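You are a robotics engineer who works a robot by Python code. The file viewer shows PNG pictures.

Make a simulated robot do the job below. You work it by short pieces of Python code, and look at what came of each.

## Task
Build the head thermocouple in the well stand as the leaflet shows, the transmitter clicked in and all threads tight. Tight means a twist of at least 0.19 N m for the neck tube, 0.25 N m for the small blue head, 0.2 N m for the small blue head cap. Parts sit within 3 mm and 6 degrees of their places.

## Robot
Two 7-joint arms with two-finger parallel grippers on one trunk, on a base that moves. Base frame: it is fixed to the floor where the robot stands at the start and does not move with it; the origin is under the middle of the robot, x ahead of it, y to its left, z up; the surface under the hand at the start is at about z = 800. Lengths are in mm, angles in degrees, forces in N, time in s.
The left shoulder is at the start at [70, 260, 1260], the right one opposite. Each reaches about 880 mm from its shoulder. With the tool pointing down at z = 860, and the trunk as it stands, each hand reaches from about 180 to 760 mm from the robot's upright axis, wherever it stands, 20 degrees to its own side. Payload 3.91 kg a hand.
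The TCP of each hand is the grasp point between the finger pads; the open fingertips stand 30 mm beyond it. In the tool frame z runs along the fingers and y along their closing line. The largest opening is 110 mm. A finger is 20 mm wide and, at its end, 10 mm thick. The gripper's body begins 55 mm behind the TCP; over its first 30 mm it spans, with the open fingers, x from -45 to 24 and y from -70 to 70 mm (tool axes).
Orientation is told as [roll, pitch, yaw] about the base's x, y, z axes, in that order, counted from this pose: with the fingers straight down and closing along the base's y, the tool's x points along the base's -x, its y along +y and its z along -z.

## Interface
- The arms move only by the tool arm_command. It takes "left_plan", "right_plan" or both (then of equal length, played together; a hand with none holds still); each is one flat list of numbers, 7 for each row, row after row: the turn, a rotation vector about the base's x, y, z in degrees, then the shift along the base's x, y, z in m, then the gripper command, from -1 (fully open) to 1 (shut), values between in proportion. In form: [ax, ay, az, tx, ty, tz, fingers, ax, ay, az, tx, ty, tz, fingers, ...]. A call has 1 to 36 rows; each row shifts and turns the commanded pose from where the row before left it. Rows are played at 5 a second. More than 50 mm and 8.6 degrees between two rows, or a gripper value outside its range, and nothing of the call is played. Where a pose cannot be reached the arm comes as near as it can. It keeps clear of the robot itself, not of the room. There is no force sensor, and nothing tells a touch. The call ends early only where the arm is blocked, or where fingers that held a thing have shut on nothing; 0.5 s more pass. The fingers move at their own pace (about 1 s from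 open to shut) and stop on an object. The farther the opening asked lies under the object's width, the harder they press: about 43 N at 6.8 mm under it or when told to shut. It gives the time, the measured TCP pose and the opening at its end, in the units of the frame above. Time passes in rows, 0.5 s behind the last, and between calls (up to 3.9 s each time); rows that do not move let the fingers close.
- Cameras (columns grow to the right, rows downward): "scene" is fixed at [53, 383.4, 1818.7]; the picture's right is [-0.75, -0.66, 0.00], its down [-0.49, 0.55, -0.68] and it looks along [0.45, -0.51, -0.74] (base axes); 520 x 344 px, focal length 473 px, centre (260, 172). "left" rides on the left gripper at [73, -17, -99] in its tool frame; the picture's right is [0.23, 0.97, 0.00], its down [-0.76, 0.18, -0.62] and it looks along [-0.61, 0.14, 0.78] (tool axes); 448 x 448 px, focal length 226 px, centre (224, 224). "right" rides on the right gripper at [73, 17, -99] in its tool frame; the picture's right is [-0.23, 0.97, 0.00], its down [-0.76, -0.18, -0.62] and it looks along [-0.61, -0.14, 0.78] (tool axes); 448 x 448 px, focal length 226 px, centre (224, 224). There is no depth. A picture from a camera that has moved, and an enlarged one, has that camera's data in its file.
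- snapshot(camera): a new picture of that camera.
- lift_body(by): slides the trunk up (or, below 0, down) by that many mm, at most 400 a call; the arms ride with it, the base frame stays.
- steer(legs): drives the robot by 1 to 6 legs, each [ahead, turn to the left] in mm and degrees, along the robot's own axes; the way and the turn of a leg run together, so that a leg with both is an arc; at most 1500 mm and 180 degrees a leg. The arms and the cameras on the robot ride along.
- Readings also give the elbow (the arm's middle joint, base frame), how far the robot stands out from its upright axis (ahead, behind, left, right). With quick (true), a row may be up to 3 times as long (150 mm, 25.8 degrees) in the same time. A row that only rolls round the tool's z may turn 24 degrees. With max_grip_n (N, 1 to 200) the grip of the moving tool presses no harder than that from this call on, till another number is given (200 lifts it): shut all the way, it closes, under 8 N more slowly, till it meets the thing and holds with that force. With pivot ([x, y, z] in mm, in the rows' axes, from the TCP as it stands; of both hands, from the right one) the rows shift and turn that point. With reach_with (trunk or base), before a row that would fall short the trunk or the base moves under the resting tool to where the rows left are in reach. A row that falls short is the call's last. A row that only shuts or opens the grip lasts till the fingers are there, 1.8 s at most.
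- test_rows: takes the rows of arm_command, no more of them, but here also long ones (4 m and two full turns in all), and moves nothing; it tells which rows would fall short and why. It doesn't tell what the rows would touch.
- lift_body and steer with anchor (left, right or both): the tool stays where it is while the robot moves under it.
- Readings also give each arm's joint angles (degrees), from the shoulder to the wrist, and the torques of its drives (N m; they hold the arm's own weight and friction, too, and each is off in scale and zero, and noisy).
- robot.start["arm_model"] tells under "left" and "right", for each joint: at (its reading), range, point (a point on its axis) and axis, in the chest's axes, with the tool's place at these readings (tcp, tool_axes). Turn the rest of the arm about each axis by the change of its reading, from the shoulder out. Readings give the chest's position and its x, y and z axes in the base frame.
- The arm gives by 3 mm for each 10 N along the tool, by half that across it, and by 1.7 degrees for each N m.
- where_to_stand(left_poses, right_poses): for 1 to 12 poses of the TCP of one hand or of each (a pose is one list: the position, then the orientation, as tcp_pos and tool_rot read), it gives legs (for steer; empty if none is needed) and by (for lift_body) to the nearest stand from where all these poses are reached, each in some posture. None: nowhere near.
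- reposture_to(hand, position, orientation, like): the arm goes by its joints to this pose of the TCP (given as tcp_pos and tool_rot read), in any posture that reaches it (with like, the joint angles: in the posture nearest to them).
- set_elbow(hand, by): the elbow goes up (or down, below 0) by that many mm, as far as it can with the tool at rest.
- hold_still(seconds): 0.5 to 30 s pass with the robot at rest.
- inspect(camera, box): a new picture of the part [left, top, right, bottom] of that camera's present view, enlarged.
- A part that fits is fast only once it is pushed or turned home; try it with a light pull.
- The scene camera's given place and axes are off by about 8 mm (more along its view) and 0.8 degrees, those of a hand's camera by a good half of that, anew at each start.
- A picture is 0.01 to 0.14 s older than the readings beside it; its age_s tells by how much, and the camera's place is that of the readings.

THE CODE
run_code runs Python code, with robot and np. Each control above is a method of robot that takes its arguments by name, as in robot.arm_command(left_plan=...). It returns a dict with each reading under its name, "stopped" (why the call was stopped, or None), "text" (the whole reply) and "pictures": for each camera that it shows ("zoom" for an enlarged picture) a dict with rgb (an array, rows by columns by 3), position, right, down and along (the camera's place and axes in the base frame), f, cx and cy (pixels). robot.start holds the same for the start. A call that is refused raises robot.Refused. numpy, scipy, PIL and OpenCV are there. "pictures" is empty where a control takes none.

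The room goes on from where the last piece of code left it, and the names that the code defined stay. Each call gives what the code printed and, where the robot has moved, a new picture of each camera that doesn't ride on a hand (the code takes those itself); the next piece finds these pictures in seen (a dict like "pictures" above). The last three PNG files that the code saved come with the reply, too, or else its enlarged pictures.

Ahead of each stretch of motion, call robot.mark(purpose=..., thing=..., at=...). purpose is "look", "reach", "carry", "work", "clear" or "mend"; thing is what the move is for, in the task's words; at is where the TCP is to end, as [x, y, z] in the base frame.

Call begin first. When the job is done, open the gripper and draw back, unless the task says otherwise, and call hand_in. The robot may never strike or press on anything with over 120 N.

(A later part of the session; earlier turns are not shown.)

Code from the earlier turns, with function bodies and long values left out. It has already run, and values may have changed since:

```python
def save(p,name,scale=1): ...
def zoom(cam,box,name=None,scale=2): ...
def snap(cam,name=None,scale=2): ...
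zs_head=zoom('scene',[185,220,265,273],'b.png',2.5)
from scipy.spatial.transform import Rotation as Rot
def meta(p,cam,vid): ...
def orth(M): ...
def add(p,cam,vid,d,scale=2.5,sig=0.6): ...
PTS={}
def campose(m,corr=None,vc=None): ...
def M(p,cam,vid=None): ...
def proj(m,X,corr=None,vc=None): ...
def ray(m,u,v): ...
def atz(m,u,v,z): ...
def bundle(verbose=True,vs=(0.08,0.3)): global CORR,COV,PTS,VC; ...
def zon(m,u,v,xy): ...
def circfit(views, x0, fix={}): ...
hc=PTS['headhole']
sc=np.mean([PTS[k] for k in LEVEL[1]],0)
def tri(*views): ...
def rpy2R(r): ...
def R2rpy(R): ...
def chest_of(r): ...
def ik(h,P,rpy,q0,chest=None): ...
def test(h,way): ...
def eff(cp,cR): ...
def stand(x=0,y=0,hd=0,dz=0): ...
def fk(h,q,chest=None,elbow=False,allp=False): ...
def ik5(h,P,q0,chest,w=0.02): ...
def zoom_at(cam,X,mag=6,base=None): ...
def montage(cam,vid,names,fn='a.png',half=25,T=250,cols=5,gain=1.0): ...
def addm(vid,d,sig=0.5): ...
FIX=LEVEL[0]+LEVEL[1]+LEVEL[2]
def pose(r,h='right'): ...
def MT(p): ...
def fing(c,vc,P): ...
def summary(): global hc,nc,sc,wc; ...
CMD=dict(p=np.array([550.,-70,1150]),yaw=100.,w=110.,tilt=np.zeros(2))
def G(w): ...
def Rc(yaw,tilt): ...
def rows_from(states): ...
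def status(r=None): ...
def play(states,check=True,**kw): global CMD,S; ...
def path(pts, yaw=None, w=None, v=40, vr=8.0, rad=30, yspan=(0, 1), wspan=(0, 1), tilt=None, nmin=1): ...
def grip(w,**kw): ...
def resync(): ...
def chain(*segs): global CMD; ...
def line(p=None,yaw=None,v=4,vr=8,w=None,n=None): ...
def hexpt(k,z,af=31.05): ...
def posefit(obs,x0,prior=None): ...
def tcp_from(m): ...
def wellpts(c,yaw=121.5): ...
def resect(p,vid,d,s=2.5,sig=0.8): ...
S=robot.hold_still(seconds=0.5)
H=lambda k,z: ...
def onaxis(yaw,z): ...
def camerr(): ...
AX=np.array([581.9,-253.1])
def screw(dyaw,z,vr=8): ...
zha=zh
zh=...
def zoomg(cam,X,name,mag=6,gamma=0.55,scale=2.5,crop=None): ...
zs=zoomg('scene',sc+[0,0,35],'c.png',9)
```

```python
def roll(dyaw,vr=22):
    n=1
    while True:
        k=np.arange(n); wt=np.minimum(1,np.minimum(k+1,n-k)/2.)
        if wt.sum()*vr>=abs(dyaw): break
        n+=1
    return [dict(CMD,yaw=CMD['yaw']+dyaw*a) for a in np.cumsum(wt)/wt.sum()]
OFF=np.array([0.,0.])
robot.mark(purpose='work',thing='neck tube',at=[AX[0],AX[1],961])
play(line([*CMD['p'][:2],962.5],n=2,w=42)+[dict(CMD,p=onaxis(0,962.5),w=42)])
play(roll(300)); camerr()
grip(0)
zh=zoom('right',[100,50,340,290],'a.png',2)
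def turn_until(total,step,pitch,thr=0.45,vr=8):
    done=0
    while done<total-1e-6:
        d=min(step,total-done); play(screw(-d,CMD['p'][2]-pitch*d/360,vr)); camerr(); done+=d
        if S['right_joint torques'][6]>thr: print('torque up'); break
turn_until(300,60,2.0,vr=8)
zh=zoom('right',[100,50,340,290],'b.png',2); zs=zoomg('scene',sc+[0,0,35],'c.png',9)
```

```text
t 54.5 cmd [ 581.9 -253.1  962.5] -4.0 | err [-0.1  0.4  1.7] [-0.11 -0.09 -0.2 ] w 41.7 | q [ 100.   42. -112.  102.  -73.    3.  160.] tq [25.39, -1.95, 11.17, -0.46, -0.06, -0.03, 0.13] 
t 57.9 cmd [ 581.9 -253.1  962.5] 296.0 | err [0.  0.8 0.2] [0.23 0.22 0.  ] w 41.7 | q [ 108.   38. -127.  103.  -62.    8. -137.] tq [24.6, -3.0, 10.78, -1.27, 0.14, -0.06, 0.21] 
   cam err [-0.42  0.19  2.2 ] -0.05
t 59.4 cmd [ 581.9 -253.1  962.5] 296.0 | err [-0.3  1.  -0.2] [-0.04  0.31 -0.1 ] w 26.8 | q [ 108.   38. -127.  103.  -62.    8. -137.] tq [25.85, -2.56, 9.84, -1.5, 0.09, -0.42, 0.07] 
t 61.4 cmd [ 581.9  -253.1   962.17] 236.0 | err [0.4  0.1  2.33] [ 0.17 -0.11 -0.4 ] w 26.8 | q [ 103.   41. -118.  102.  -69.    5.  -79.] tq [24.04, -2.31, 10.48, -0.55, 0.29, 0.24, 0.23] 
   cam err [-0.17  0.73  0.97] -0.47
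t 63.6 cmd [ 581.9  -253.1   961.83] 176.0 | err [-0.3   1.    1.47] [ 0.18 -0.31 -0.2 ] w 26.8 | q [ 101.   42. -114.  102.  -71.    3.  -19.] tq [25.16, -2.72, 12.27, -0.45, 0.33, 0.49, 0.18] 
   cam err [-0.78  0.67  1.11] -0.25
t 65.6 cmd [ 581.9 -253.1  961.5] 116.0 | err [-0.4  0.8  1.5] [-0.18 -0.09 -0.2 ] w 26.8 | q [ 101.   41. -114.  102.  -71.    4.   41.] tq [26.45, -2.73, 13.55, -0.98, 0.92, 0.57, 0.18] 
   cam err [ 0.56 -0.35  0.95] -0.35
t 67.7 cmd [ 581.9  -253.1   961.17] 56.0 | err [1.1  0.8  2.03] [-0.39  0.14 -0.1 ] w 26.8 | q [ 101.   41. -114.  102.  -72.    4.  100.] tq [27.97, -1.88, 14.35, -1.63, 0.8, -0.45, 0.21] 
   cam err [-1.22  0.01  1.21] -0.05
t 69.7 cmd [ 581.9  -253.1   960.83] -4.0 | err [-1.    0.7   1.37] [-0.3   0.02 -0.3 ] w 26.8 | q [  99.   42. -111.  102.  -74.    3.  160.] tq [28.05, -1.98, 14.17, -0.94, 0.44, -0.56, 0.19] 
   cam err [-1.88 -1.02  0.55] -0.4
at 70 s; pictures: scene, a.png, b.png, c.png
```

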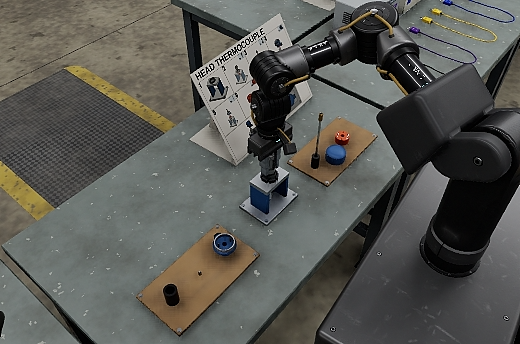

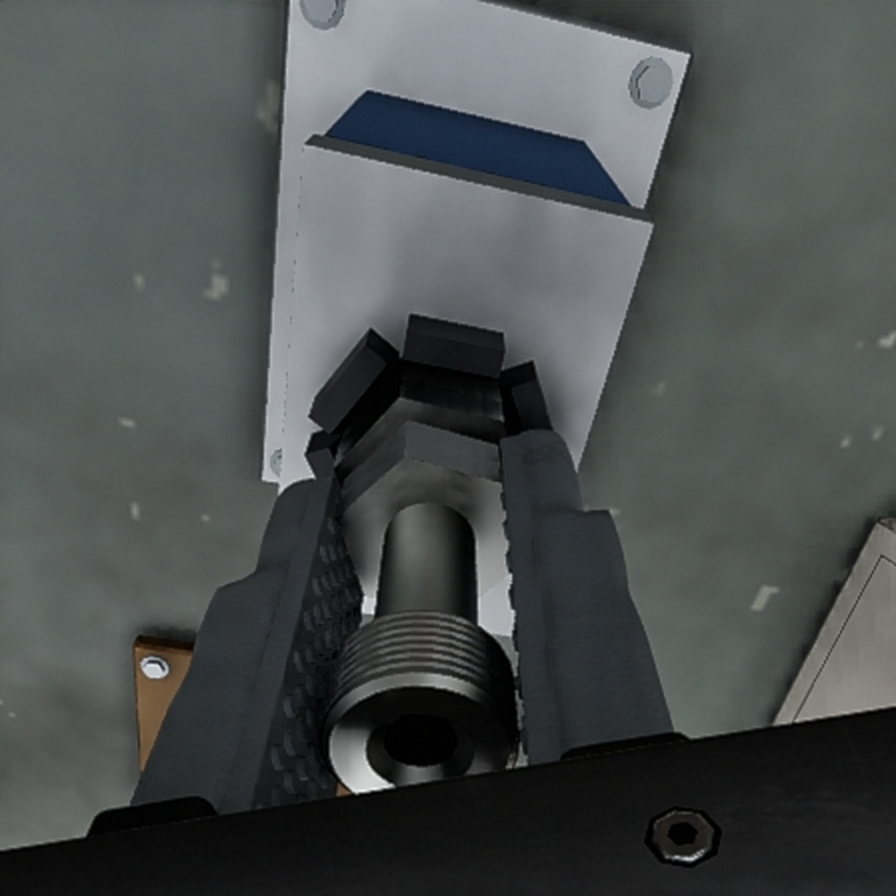

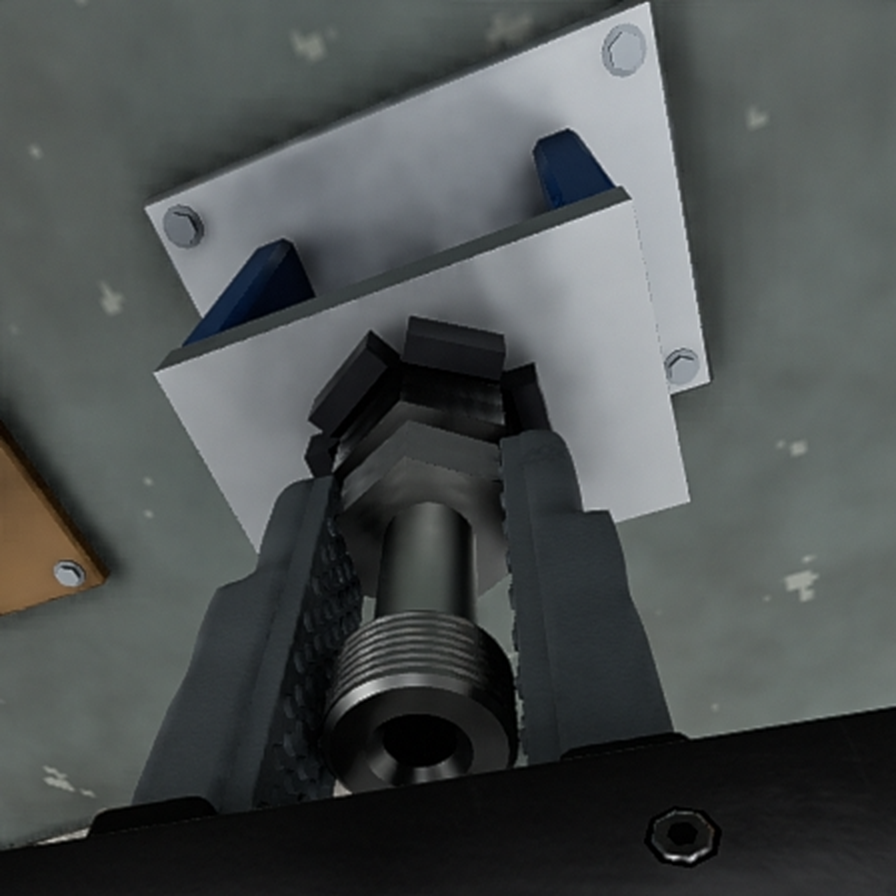

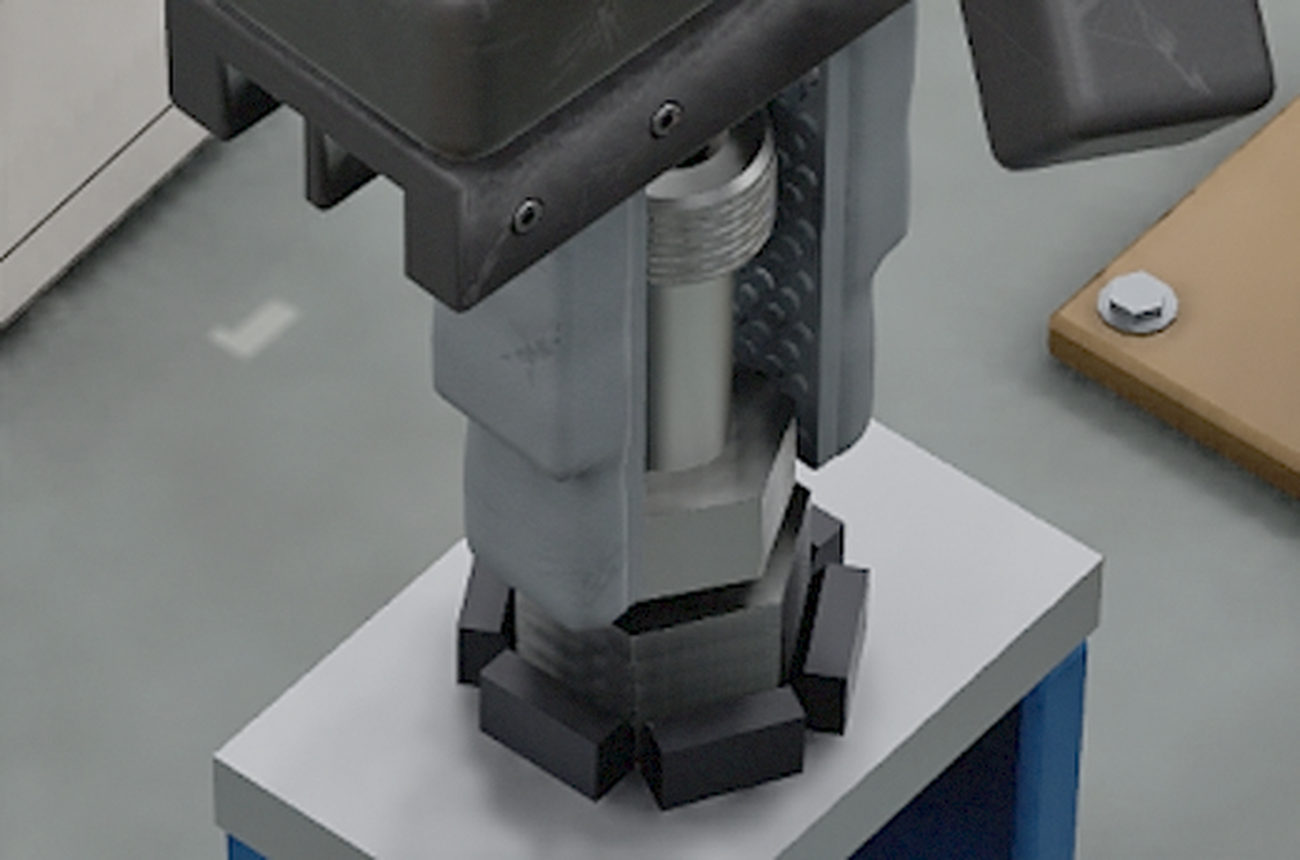

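```python
AX=np.array([582.1,-253.9])
robot.mark(purpose='work',thing='neck tube',at=[AX[0],AX[1],959.5])
play([dict(CMD,w=42),dict(CMD,p=onaxis(0,960.3),w=42)])
play(roll(300)); camerr()
zh=zoom('right',[100,50,340,290],'a.png',2.5); zs=zoomg('scene',sc+[0,0,35],'c.png',9)
```

```text
t 70.6 cmd [ 582.1 -253.9  960.3] -4.0 | err [0.1 0.2 2.7] [-0.21 -0.09 -0.3 ] w 41.8 | q [  99.   42. -110.  102.  -74.    3.  160.] tq [24.85, -1.28, 11.15, -0.33, 0.11, -0.07, 0.3] 
t 74.1 cmd [ 582.1 -253.9  960.3] 296.0 | err [-0.1  1.3  3.2] [0.18 0.31 0.  ] w 41.8 | q [ 108.   39. -126.  103.  -62.    8. -138.] tq [26.08, -2.84, 10.01, -1.26, -0.07, 0.15, 0.23] 
   cam err [0.23 1.79 2.24] -0.05
at 74 s; pictures: scene, a.png, c.png
```

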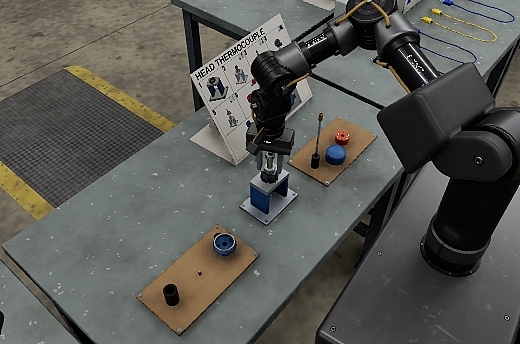

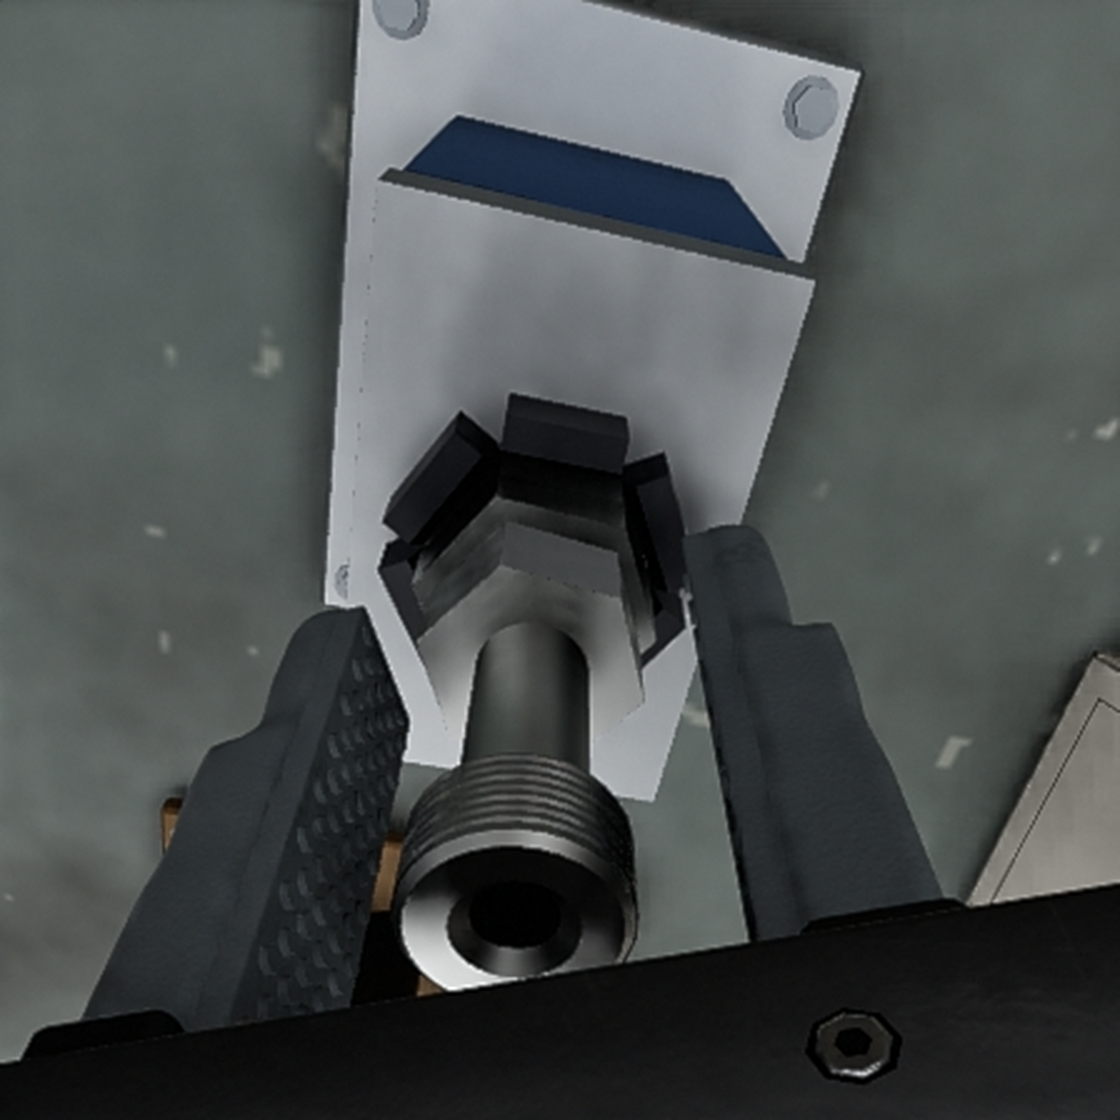

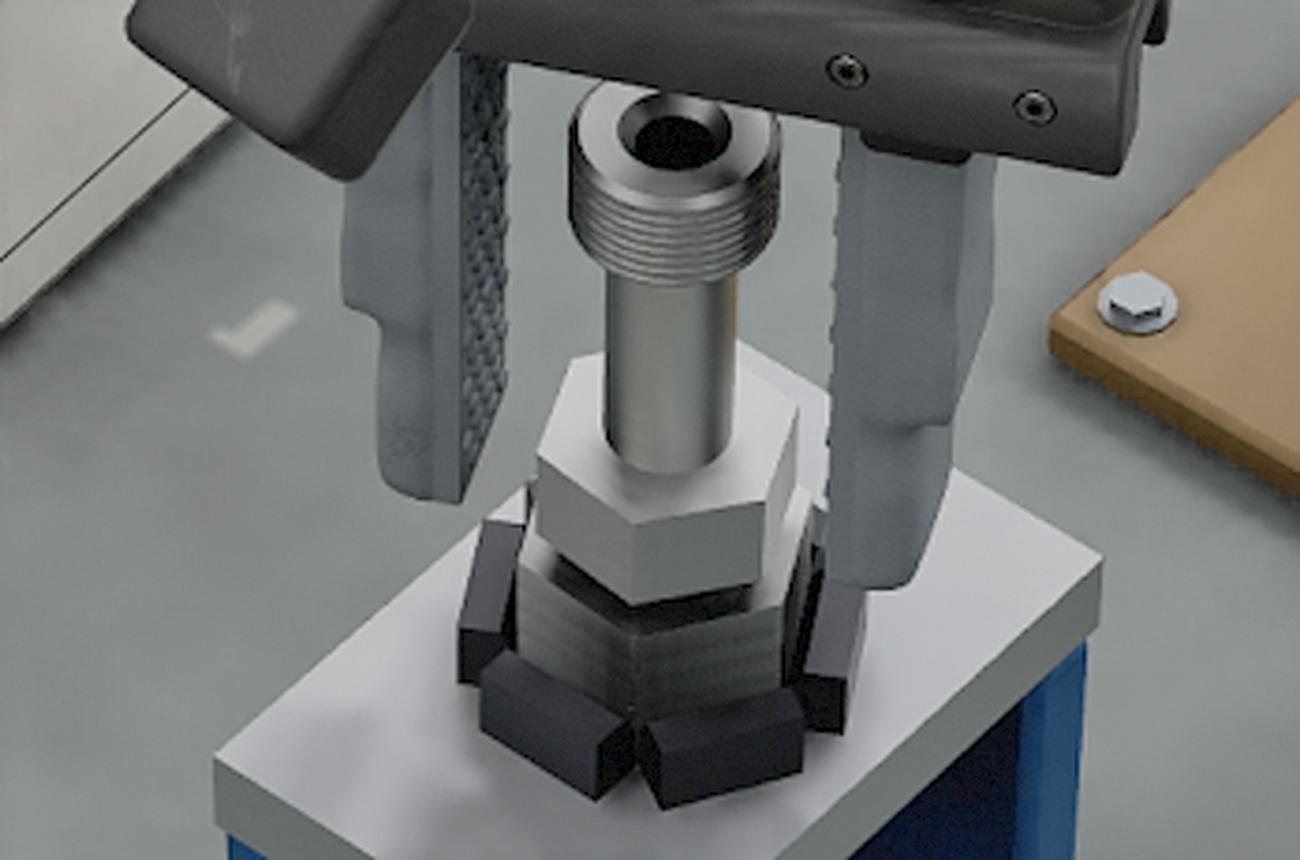

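```python
mh_=resect(zh,'t4',dict(ST_nl=(378,179),ST_fl=(816,281),ST_fr=(654,801),SB_fl=(814,109),SB_nl=(398,12)),sig=0.4); ms_=M(zs,'scene')
ob=[(mh_,H(3,0),501,564,2.5),(mh_,H(3,-13.4),507,521,2.5),(mh_,H(2,0),621,598,2.5),(mh_,H(2,-13.4),617,551,2.5),(mh_,H(1,0),643,703,2.5),(ms_,H(3,0),635,524,2.5),(ms_,H(3,-13.4),633,605,2.5),(ms_,H(2,0),538,454,2.5),(ms_,H(4,0),762,500,2.5),(ms_,H(4,-13.4),758,581,2.5),(ms_,H(1,0),571,360,2.5),(ms_,np.array([0,0,47.4]),674,131,2.5),(mh_,np.array([0,0,47.4]),514,929,2.5)]
xn,e=posefit(ob,[582,-254,940,0,0,296]); print('neck',xn,e)
ob=[(ms_,hexpt(0,0),633,637,2.5),(ms_,hexpt(5,0),518,563,2.5),(ms_,hexpt(1,0),781,604,2.5),(mh_,hexpt(0,0),497,496,2.5)]
xw,e=posefit(ob,[582,-254,925,0,0,121.5],np.array([99,99,99,.05,.05,9])); print('well',xw,e)
```

```text
resect [ 0.18  0.1  -0.12  0.17 -1.18  1.13] 4.224167351785552 tcp (array([ 582.17, -253.01,  963.41]), array([ -0.18,   0.59, -64.18]))
neck [ 581.69 -253.39  942.03    0.69    0.34  295.8 ] 1.4796914628018953
well [ 582.   -253.43  925.2     0.      0.    119.6 ] 0.5850561359873723
at 74 s; pictures: none, as the robot has not moved
```

```python
CMD['p']=np.array([582.2,-252.7,963.0]); AX=np.array([581.85,-253.5])
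play(line(onaxis(0,961.0),n=1)+[dict(CMD,p=onaxis(0,961.0),w=0)]); camerr()
zh=zoom('right',[100,50,340,290],'a.png',2)
turn_until(300,100,2.0,vr=8.4)
zh=zoom('right',[100,50,340,290],'b.png',2); zs=zoomg('scene',sc+[0,0,35],'c.png',9)
```

```text
t 75.4 cmd [ 581.85 -253.5   961.  ] 296.0 | err [-0.05 -0.4  -0.2 ] [0.05 0.36 0.  ] w 26.8 | q [ 108.   39. -126.  103.  -62.    7. -138.] tq [25.84, -1.83, 9.95, -1.67, -0.38, 0.01, 0.13] 
   cam err [-0.4  -0.56 -0.03] 0.05
t 78.2 cmd [ 581.85 -253.5   960.44] 196.0 | err [-0.25 -0.6  -0.14] [ 0.8   0.12 -0.2 ] w 26.8 | q [ 100.   42. -112.  101.  -72.    3.  -40.] tq [26.64, -0.44, 11.54, -1.36, -0.42, -0.97, 0.26] 
   cam err [1.19 1.54 0.43] -0.27
t 81.1 cmd [ 581.85 -253.5   959.89] 96.0 | err [ 0.95  0.4  -1.19] [ 0.53 -0.25 -0.2 ] w 26.8 | q [ 100.   42. -113.  102.  -72.    3.   60.] tq [26.45, -0.74, 10.93, -1.45, -1.13, -0.56, 0.24] 
   cam err [-0.43 -0.97 -0.01] -0.27
t 83.8 cmd [ 581.85 -253.5   959.33] -4.0 | err [1.75 0.3  0.27] [ 0.14  0.49 -0.2 ] w 26.8 | q [ 100.   42. -113.  101.  -72.    4.  160.] tq [26.77, -1.07, 10.33, -1.7, -1.29, -0.5, 0.26] 
   cam err [0.08 0.02 1.57] -0.3
at 84 s; pictures: scene, a.png, b.png, c.png
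```

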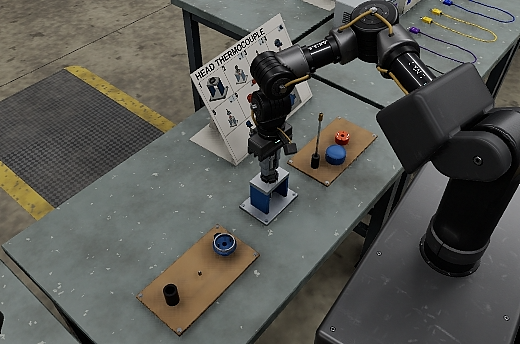

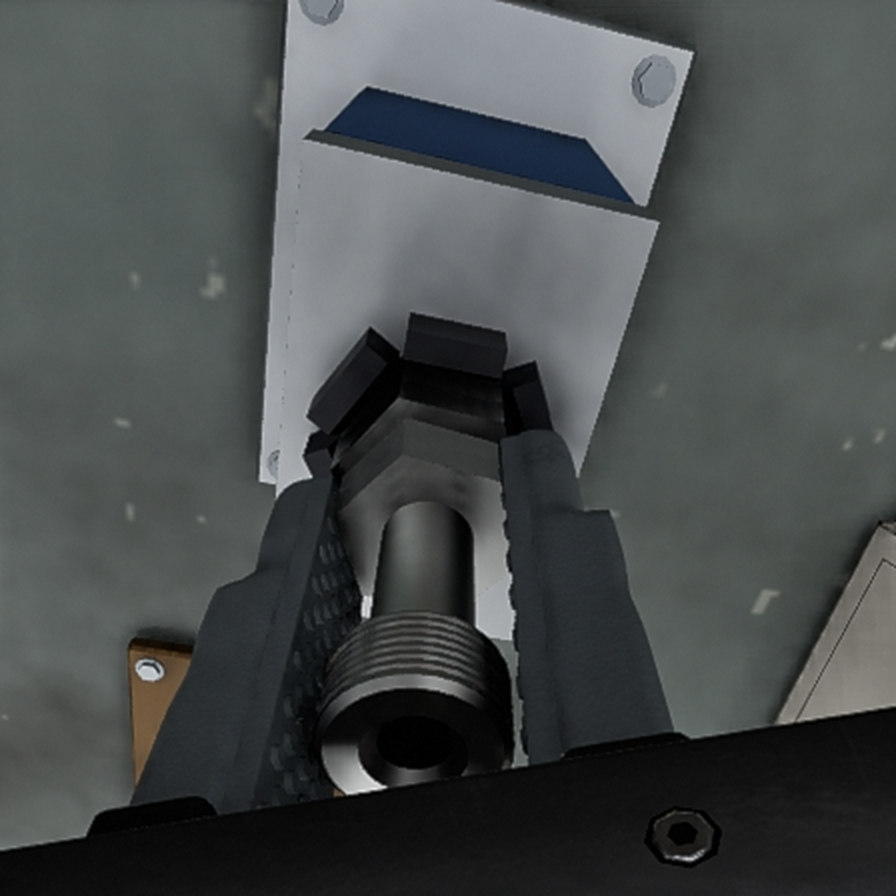

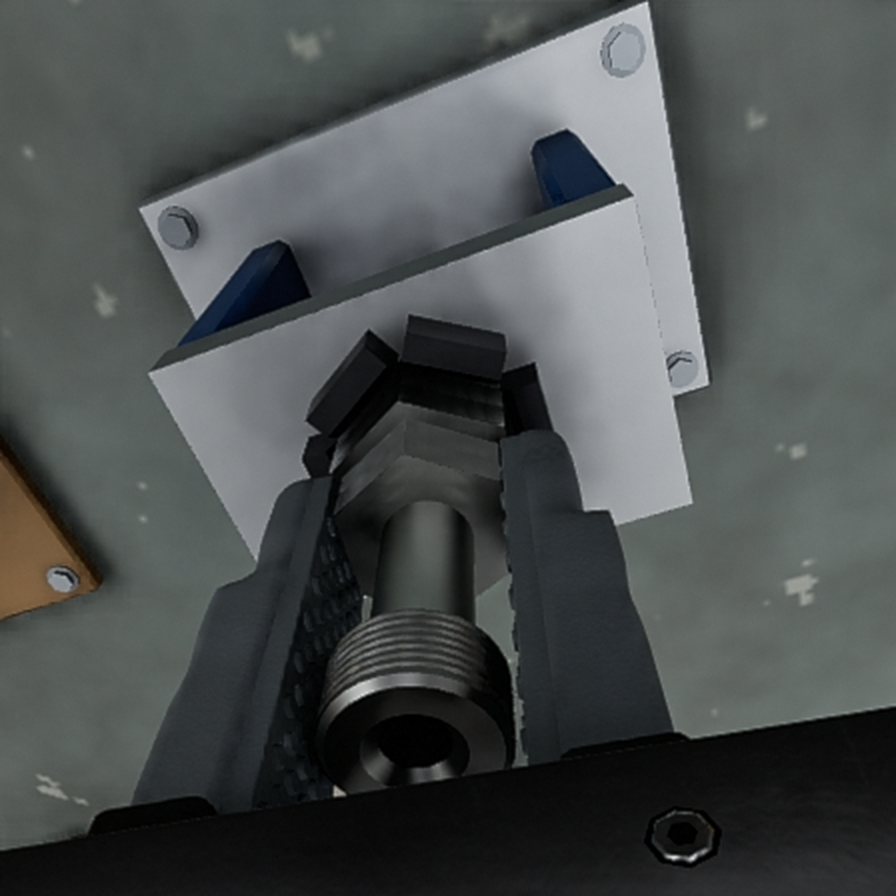

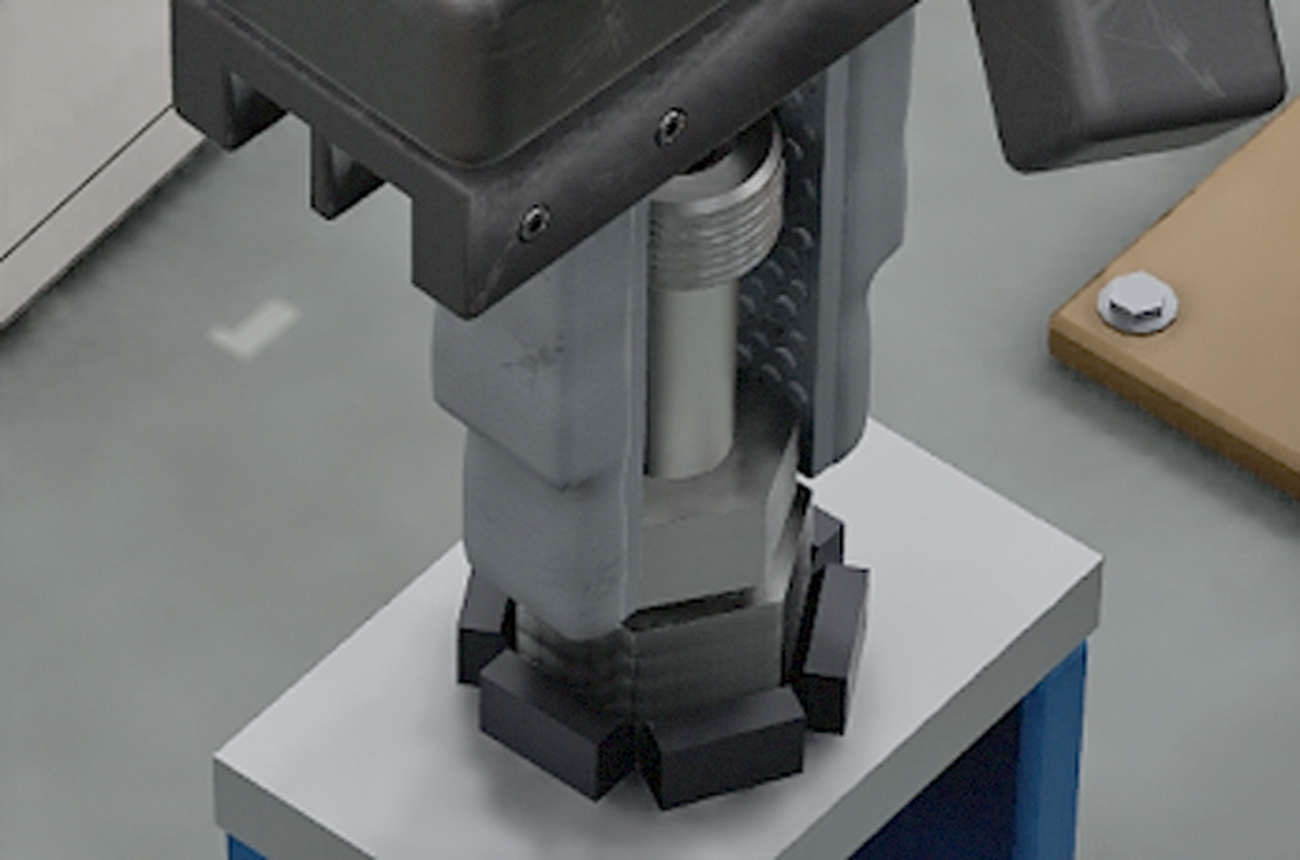

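```python
def errs():
    P,T=pose(S); P2,r=tcp_from(M(snap('right'),'right')); Rm=Rc(CMD['yaw'],CMD['tilt'])
    return [np.concatenate([p-CMD['p'],np.degrees(Rot.from_matrix(t@Rm.T).as_rotvec())]) for p,t in ((P,T),(P2,rpy2R(r)))]
def absorb(E):
    e=np.mean(E,0); print('   absorb',e); CMD['p']=CMD['p']+e[:3]; CMD['tilt']=CMD['tilt']+e[3:5]
def restroke(wopen,back,z):
    play([dict(CMD,w=wopen)],check=False); E=errs()
    play(roll(back)); E+=errs(); absorb(E)
    s=dict(CMD,p=onaxis(CMD['yaw'],z),tilt=np.zeros(2)); play([s,dict(s,w=0)])
robot.mark(purpose='work',thing='neck tube',at=[AX[0],AX[1],958])
restroke(42,300,959.8)
turn_until(300,60,2.4,vr=7.5)
zh=zoom('right',[100,50,340,290],'b.png',2); zs=zoomg('scene',sc+[0,0,35],'c.png',9)
```

```text
t 84.8 cmd [ 581.85 -253.5   959.33] -4.0 | err [-1.25 -1.2   0.47] [-0.09  0.11  0.2 ] w 41.6 | q [ 100.   42. -113.  102.  -72.    3.  160.] tq [25.2, -2.41, 10.94, -0.88, -0.03, 0.03, 0.13] 
t 88.2 cmd [ 581.85 -253.5   959.33] 296.0 | err [-1.15 -0.9   0.97] [0.   0.45 0.1 ] w 41.6 | q [ 108.   39. -126.  103.  -62.    7. -138.] tq [25.03, -2.43, 9.72, -1.1, 0.07, 0.08, 0.14] 
   absorb [-1.33 -1.04  1.65 -0.07  0.27  0.1 ]
t 89.5 cmd [ 581.85 -253.5   959.8 ] 296.0 | err [-0.35 -0.7   0.2 ] [-0.13  0.27  0.3 ] w 27.1 | q [ 107.   38. -126.  102.  -62.    7. -138.] tq [26.37, -3.11, 11.28, -1.85, 0.75, -0.67, 0.05] 
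t 91.5 cmd [ 581.85 -253.5   959.4 ] 236.0 | err [-0.45 -0.8   0.2 ] [0.06 0.08 0.2 ] w 27.1 | q [ 102.   41. -117.  102.  -69.    4.  -80.] tq [25.51, -2.15, 11.31, -1.37, 0.41, -0.7, 0.3] 
   cam err [ 1.16 -0.3   0.71] 0.11
t 93.6 cmd [ 581.85 -253.5   959.  ] 176.0 | err [-0.65  1.6   0.6 ] [0.01 0.2  0.1 ] w 27.1 | q [ 101.   42. -114.  101.  -72.    4.  -20.] tq [24.86, -2.01, 10.81, -1.95, 0.41, -0.98, 0.19] 
   cam err [0.98 0.29 1.  ] 0.01
t 95.7 cmd [ 581.85 -253.5   958.6 ] 116.0 | err [-0.05  0.1  -0.1 ] [0.13 0.18 0.7 ] w 30.2 | q [ 102.   41. -116.  102.  -70.    4.   40.] tq [24.97, -2.77, 11.54, -1.48, 0.52, -0.43, 0.5] 
   cam err [ 0.73 -0.81 -1.2 ] 0.66
torque up
at 96 s; pictures: scene, b.png, c.png
```

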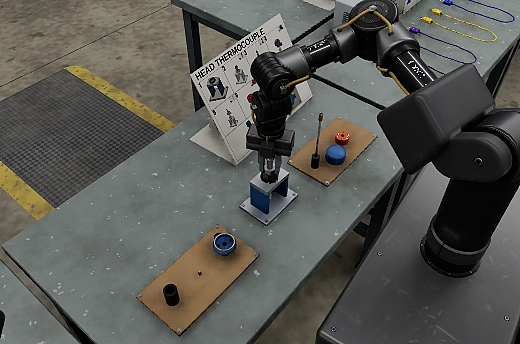

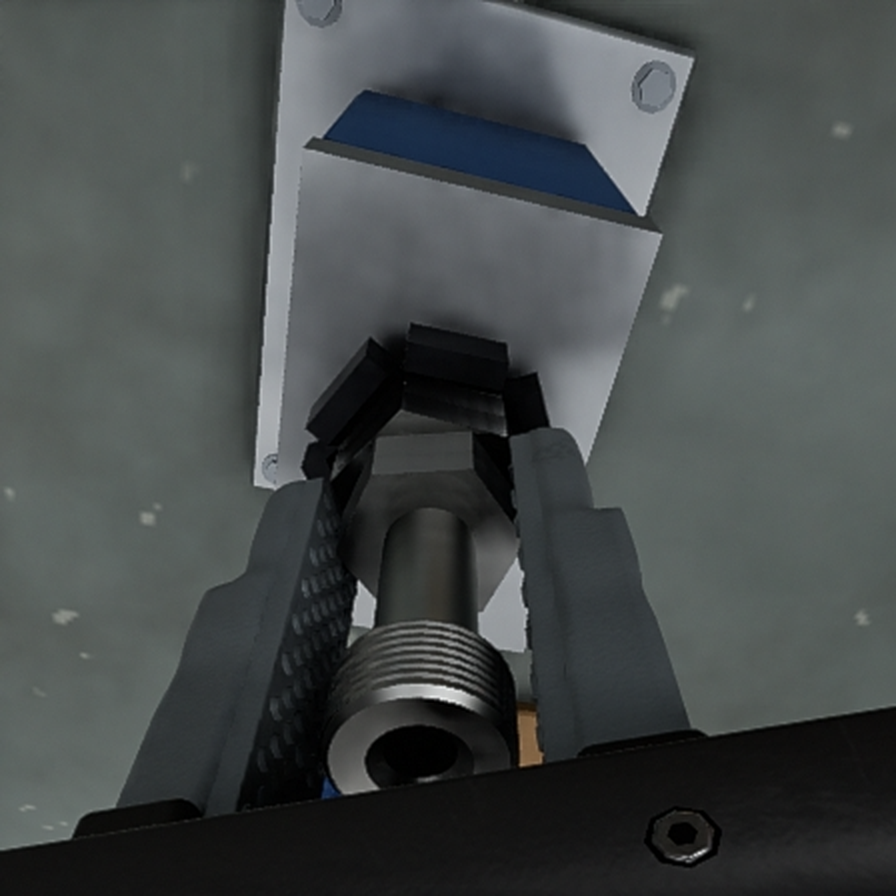

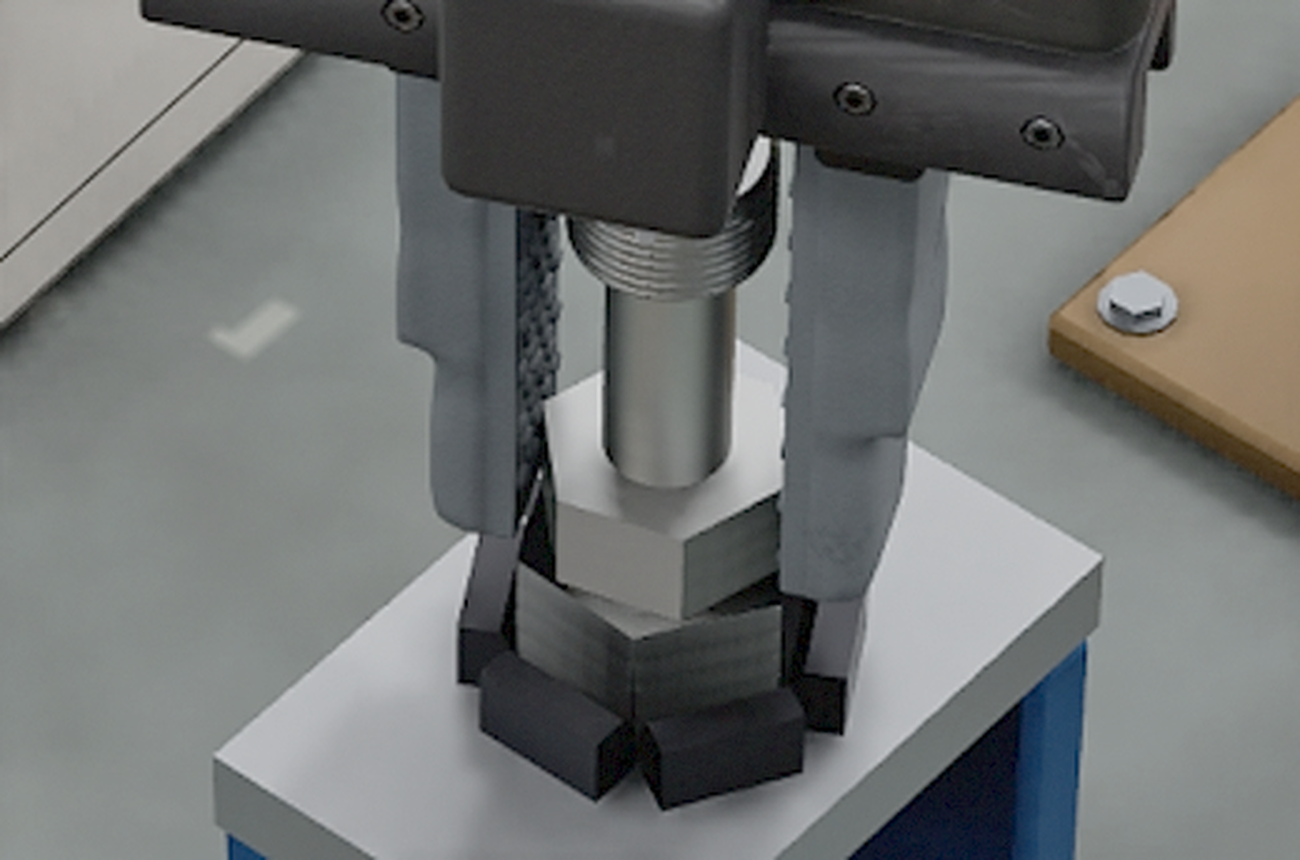

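```python
robot.mark(purpose='clear',thing='neck tube',at=[AX[0],AX[1],1035])
grip(50); absorb(errs())
robot.mark(purpose='reach',thing='small blue head',at=[hc[0],hc[1],867.5])
play(path([[AX[0],AX[1],1050],[hc[0],hc[1],1010],[hc[0],hc[1],890]],yaw=220,w=72,rad=28,yspan=(.15,.85),wspan=(0,.5),v=36,tilt=[0,0])+[dict(p=np.array([hc[0],hc[1],890]),yaw=220,w=72,tilt=np.zeros(2))])
camerr()
zs=zoomg('scene',sc+[0,0,50],'c.png',8)
zh=zoom('right',[120,70,320,270],'b.png',2.5)
montage('right','r8',FIX+['pinL','pinR'],half=50)
```

```text
t 96.5 cmd [ 581.85 -253.5   958.6 ] 116.0 | err [ 0.65  1.2  -0.1 ] [0.27 0.13 0.2 ] w 49.9 | q [ 102.   41. -116.  102.  -70.    4.   40.] tq [24.78, -1.43, 10.65, -0.71, -0.01, -0.09, 0.2] 
   absorb [ 0.98  0.5  -0.62  0.23  0.14  0.11]
t 100.8 cmd [556.32 -54.09 890.  ] 220 | err [ 1.48 -0.11 -1.5 ] [0.36 0.04 0.  ] w 72.7 | q [  98.   11. -126.   94.  -54.    4.  -40.] tq [27.58, -0.3, 9.74, -0.96, 0.13, 0.0, 0.14] 
   cam err [ 0.57 -0.71 -0.4 ] -0.24
at 101 s; pictures: scene, c.png, b.png, a.png
```

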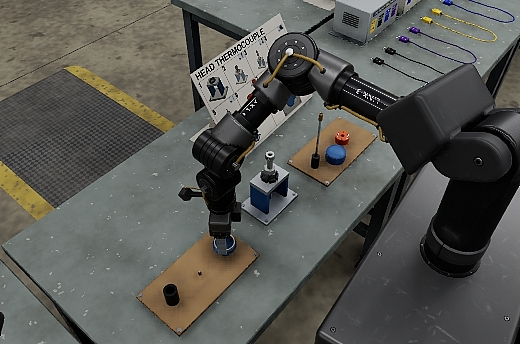

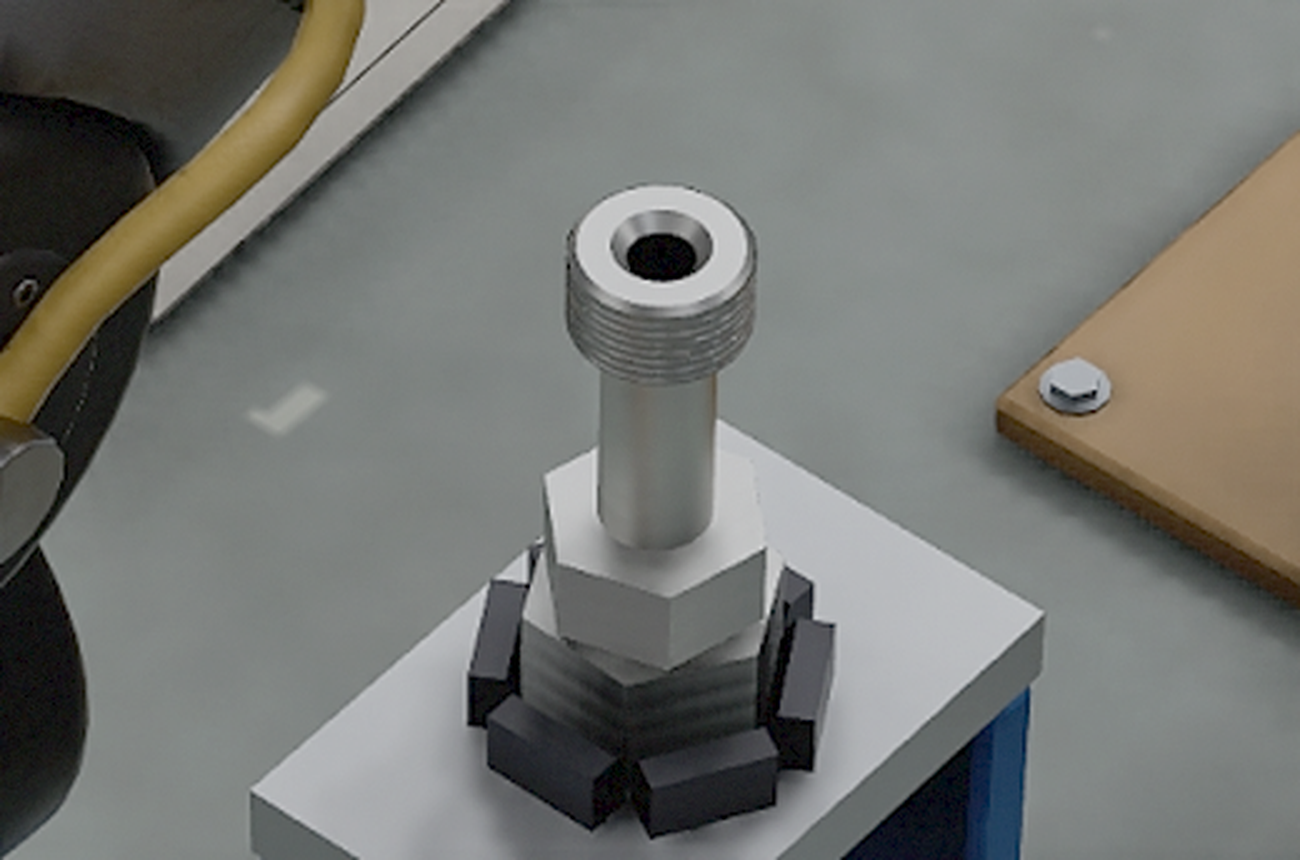

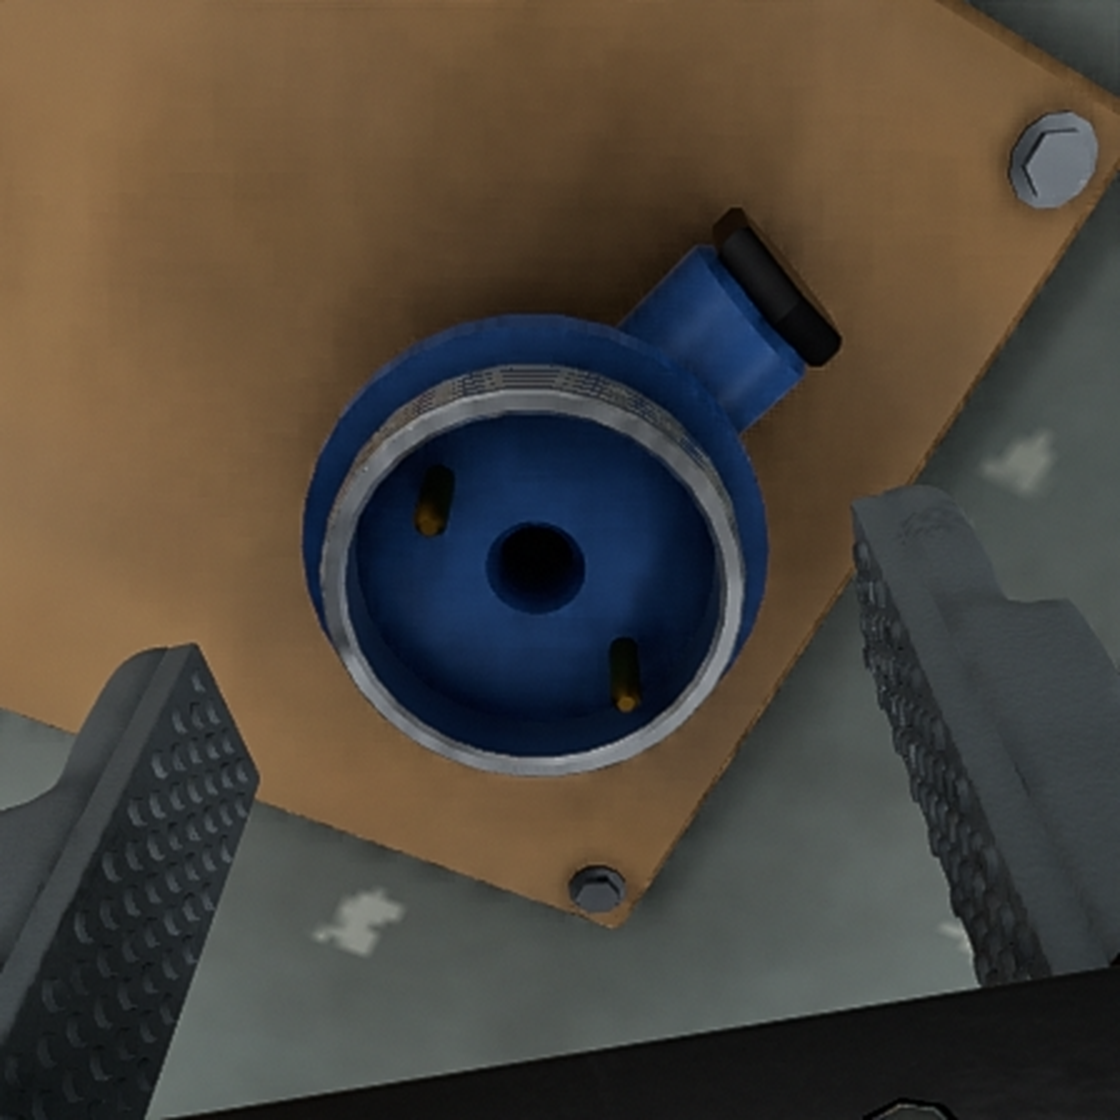

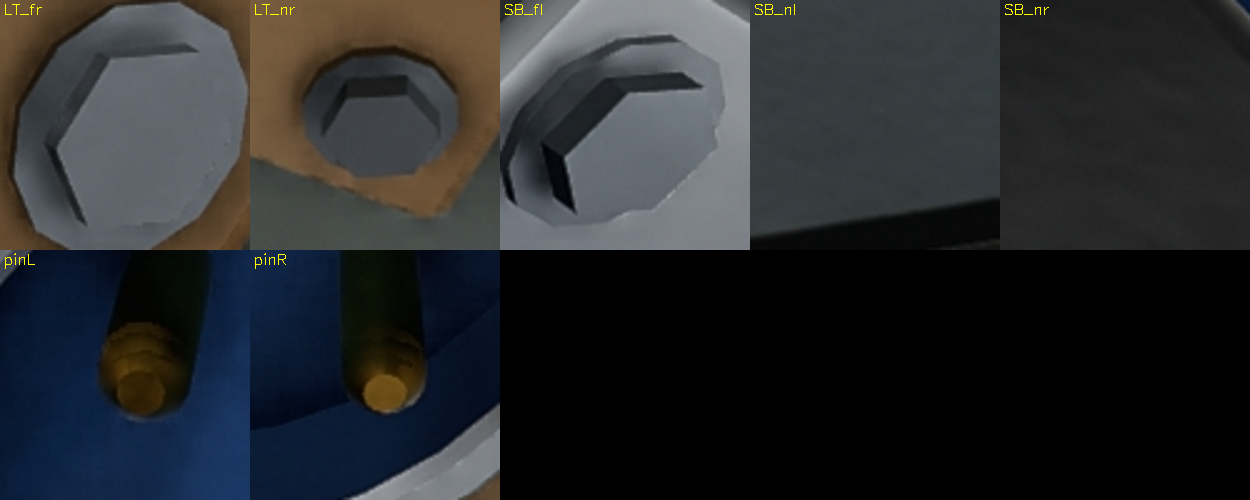

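```python
addm('r8',dict(LT_fr=(144,139),LT_nr=(381,136),SB_fl=(640,151),pinL=(141,394),pinR=(385,394)),sig=0.9)
bundle(False,(0.12,0.6)); summary()
mh_=M(zh,'right','r8'); P,r=tcp_from(mh_); print(P,r)
print('rim',circfit([(mh_,[(343,575),(727,590),(535,410),(540,758),(400,457),(680,470)],2.5),(M(zs_head,'scene'),[(490,358),(792,350),(642,231),(640,480)],2.5)],[554,-56,845,23]))
hcen=(PTS['pinL']+PTS['pinR'])/2; d=PTS['pinL']-PTS['pinR']; print(hcen,np.linalg.norm(d),np.degrees(np.arctan2(d[1],d[0])))
print('neck top',zon(M(zs,'scene'),662/2.5,246/2.5,AX))
def setcmd(P,r):
    y=r[2]+360*round((CMD['yaw']-r[2])/360); e=np.degrees(Rot.from_matrix(rpy2R(r)@rpy2R([0,0,y]).T).as_rotvec()); print('   cmd shift',P-CMD['p'],e[:2]-CMD['tilt'],round(y-CMD['yaw'],2)); CMD.update(p=np.array(P),yaw=y,tilt=e[:2])
setcmd(P,r)
play(path([[hcen[0],hcen[1],867.3]],v=10,w=62,tilt=[0,0],yaw=220))
grip(0,max_grip_n=35); camerr()
zh=zoom('right',[120,80,320,280],'b.png',2.5)
```

```text
scene [  0.41  -0.01  -0.17   1.54   7.68 -12.39] +- [0.07 0.08 0.07 1.7  1.56 1.67]
left [ 0.21 -0.2  -0.14 -2.39  2.    1.68] +- [0.15 0.16 0.15 1.41 1.34 1.46]
right [0.02 0.3  0.05 4.58 2.29 3.18] +- [0.06 0.07 0.08 0.25 0.25 0.56]
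l0 [-0.03  0.02 -0.    0.09 -0.07  0.03]
r0 [ 0.06 -0.06  0.06 -0.19 -0.04  0.53]
r1 [ 0.05  0.04 -0.05  0.13  0.8  -0.06]
r2 [ 0.04  0.01 -0.01  0.03 -0.58 -0.38]
r3 [ 0.05 -0.09  0.02  0.05  0.51  0.77]
r4 [-0.05 -0.   -0.04 -0.02 -0.28 -0.57]
r6 [-0.03 -0.05 -0.05 -0.26 -0.63  0.09]
r7 [-0.03 -0.03  0.01  0.13 -0.19  0.19]
r8 [ 0.04  0.01  0.1   0.09  0.51 -0.52]
rms 0.3996988438968984 [(np.float64(1.8), 'l0', 'n5'), (np.float64(1.0), 'r0', 'SB_fr'), (np.float64(1.0), 's', 'pinR'), (np.float64(0.9), 'r6', 'n5'), (np.float64(0.9), 's', 'n0')]
neck [553.92  35.77 833.59] well [551.48 125.73 914.83] head [556.36 -54.31 836.84] stand [ 581.8  -253.66  903.73] bolt [616.18 168.43 810.44]
w 13.618749169172808 31.028470946080883
n 31.469605700937098 26.971401019813076
stand yaw 1.5412589012946967 91.93443752403935
[557.03 -54.34 889.06] [  -0.19    0.2  -140.14]
rim (array([556.73, -54.37, 845.77,  23.28]), np.float64(0.3955964681466746))
[556.32 -54.15 850.54] 33.016631879882254 71.63230687767988
neck top (np.float64(988.1577287638455), np.float64(0.07858703804059523))
   cmd shift [ 0.71 -0.25 -0.94] [ 0.27 -0.03] -0.14
t 102.3 cmd [556.32 -54.15 867.3 ] 220.0 | err [-0.52 -0.25 -0.1 ] [0.22 0.05 0.1 ] w 60.9 | q [  96.   10. -127.   92.  -53.    3.  -41.] tq [27.49, -0.23, 8.85, -0.66, 0.1, -0.03, 0.11] 
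t 102.8 cmd [556.32 -54.15 867.3 ] 220.0 | err [-0.42  0.05 -0.3 ] [ 0.13 -0.15  0.1 ] w 51.3 | q [  96.   10. -127.   92.  -53.    3.  -41.] tq [27.4, -0.79, 10.15, -0.67, 0.36, 0.31, 0.12] 
   cam err [0.18 0.72 0.97] -0.03
at 103 s; pictures: scene, b.png
```

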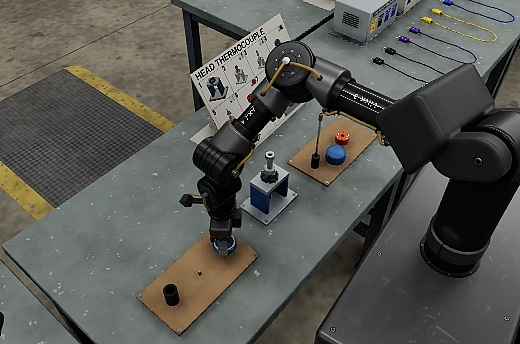

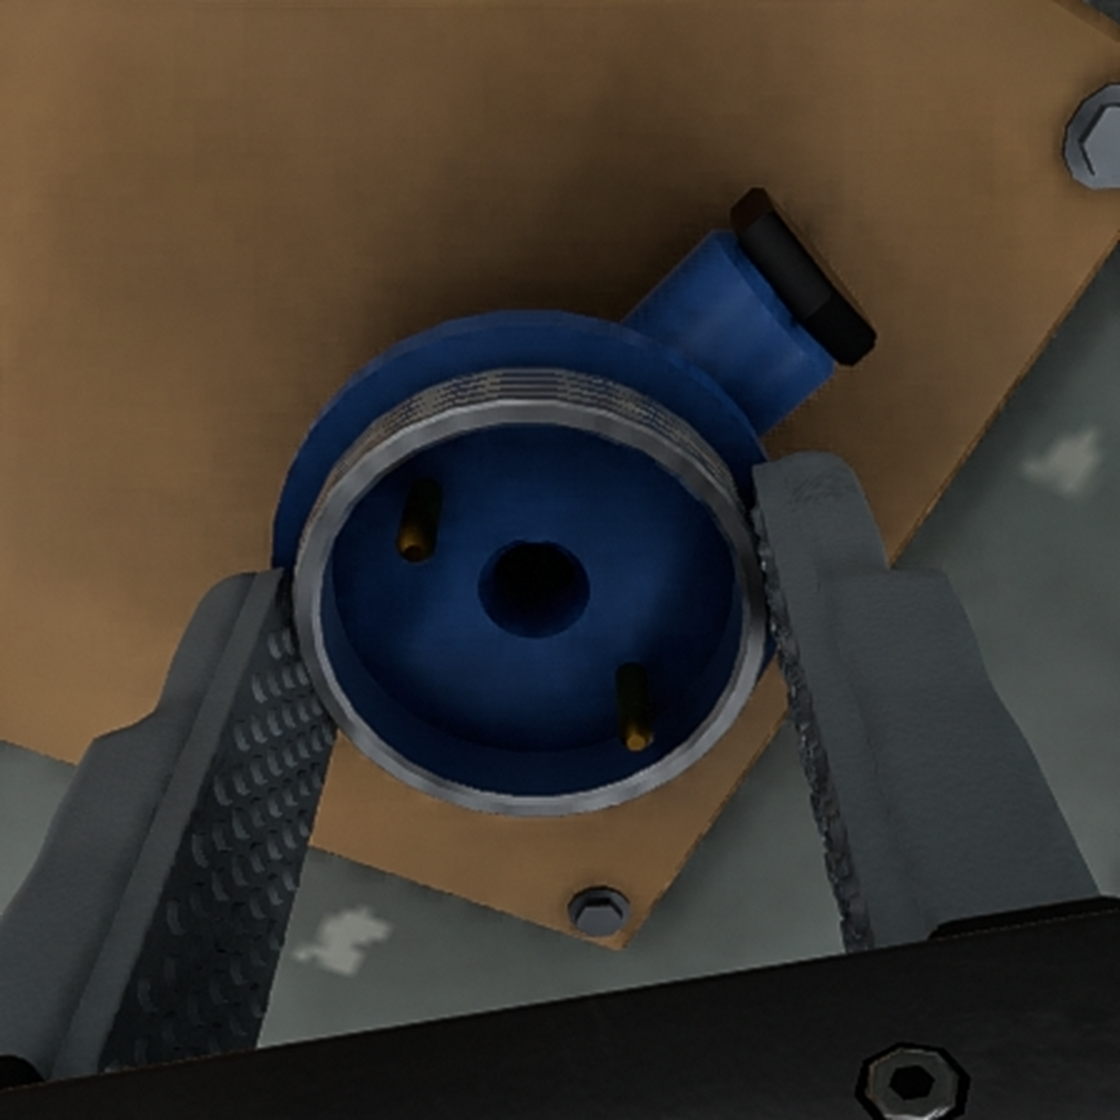

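```python
zh0=zh
robot.mark(purpose='carry',thing='small blue head',at=[AX[0],AX[1],1040])
play(chain(lambda:line([*CMD['p'][:2],883],v=5.3),lambda:path([[*CMD['p'][:2],1078],[AX[0],AX[1],1078],[AX[0],AX[1],1054]],yaw=151,rad=70,yspan=(.1,.9),v=30),lambda:line(n=1))); camerr()
zh=zoom('right',[120,80,320,280],'b.png',2.5); zs=zoomg('scene',sc+[0,0,95],'c.png',6)
montage('right','r9',FIX,half=50)
```

```text
t 107.1 cmd [ 581.85 -253.5  1054.  ] 151.0 | err [-0.85 -0.3  -1.  ] [-0.1  -0.18  0.2 ] w 51.5 | q [ 117.   40. -120.  106.  -73.   15.    8.] tq [25.67, -3.69, 11.53, -1.73, 0.04, 0.02, 0.16] 
   cam err [-1.03 -1.2   0.79] 0.12
at 107 s; pictures: scene, b.png, c.png, a.png
```

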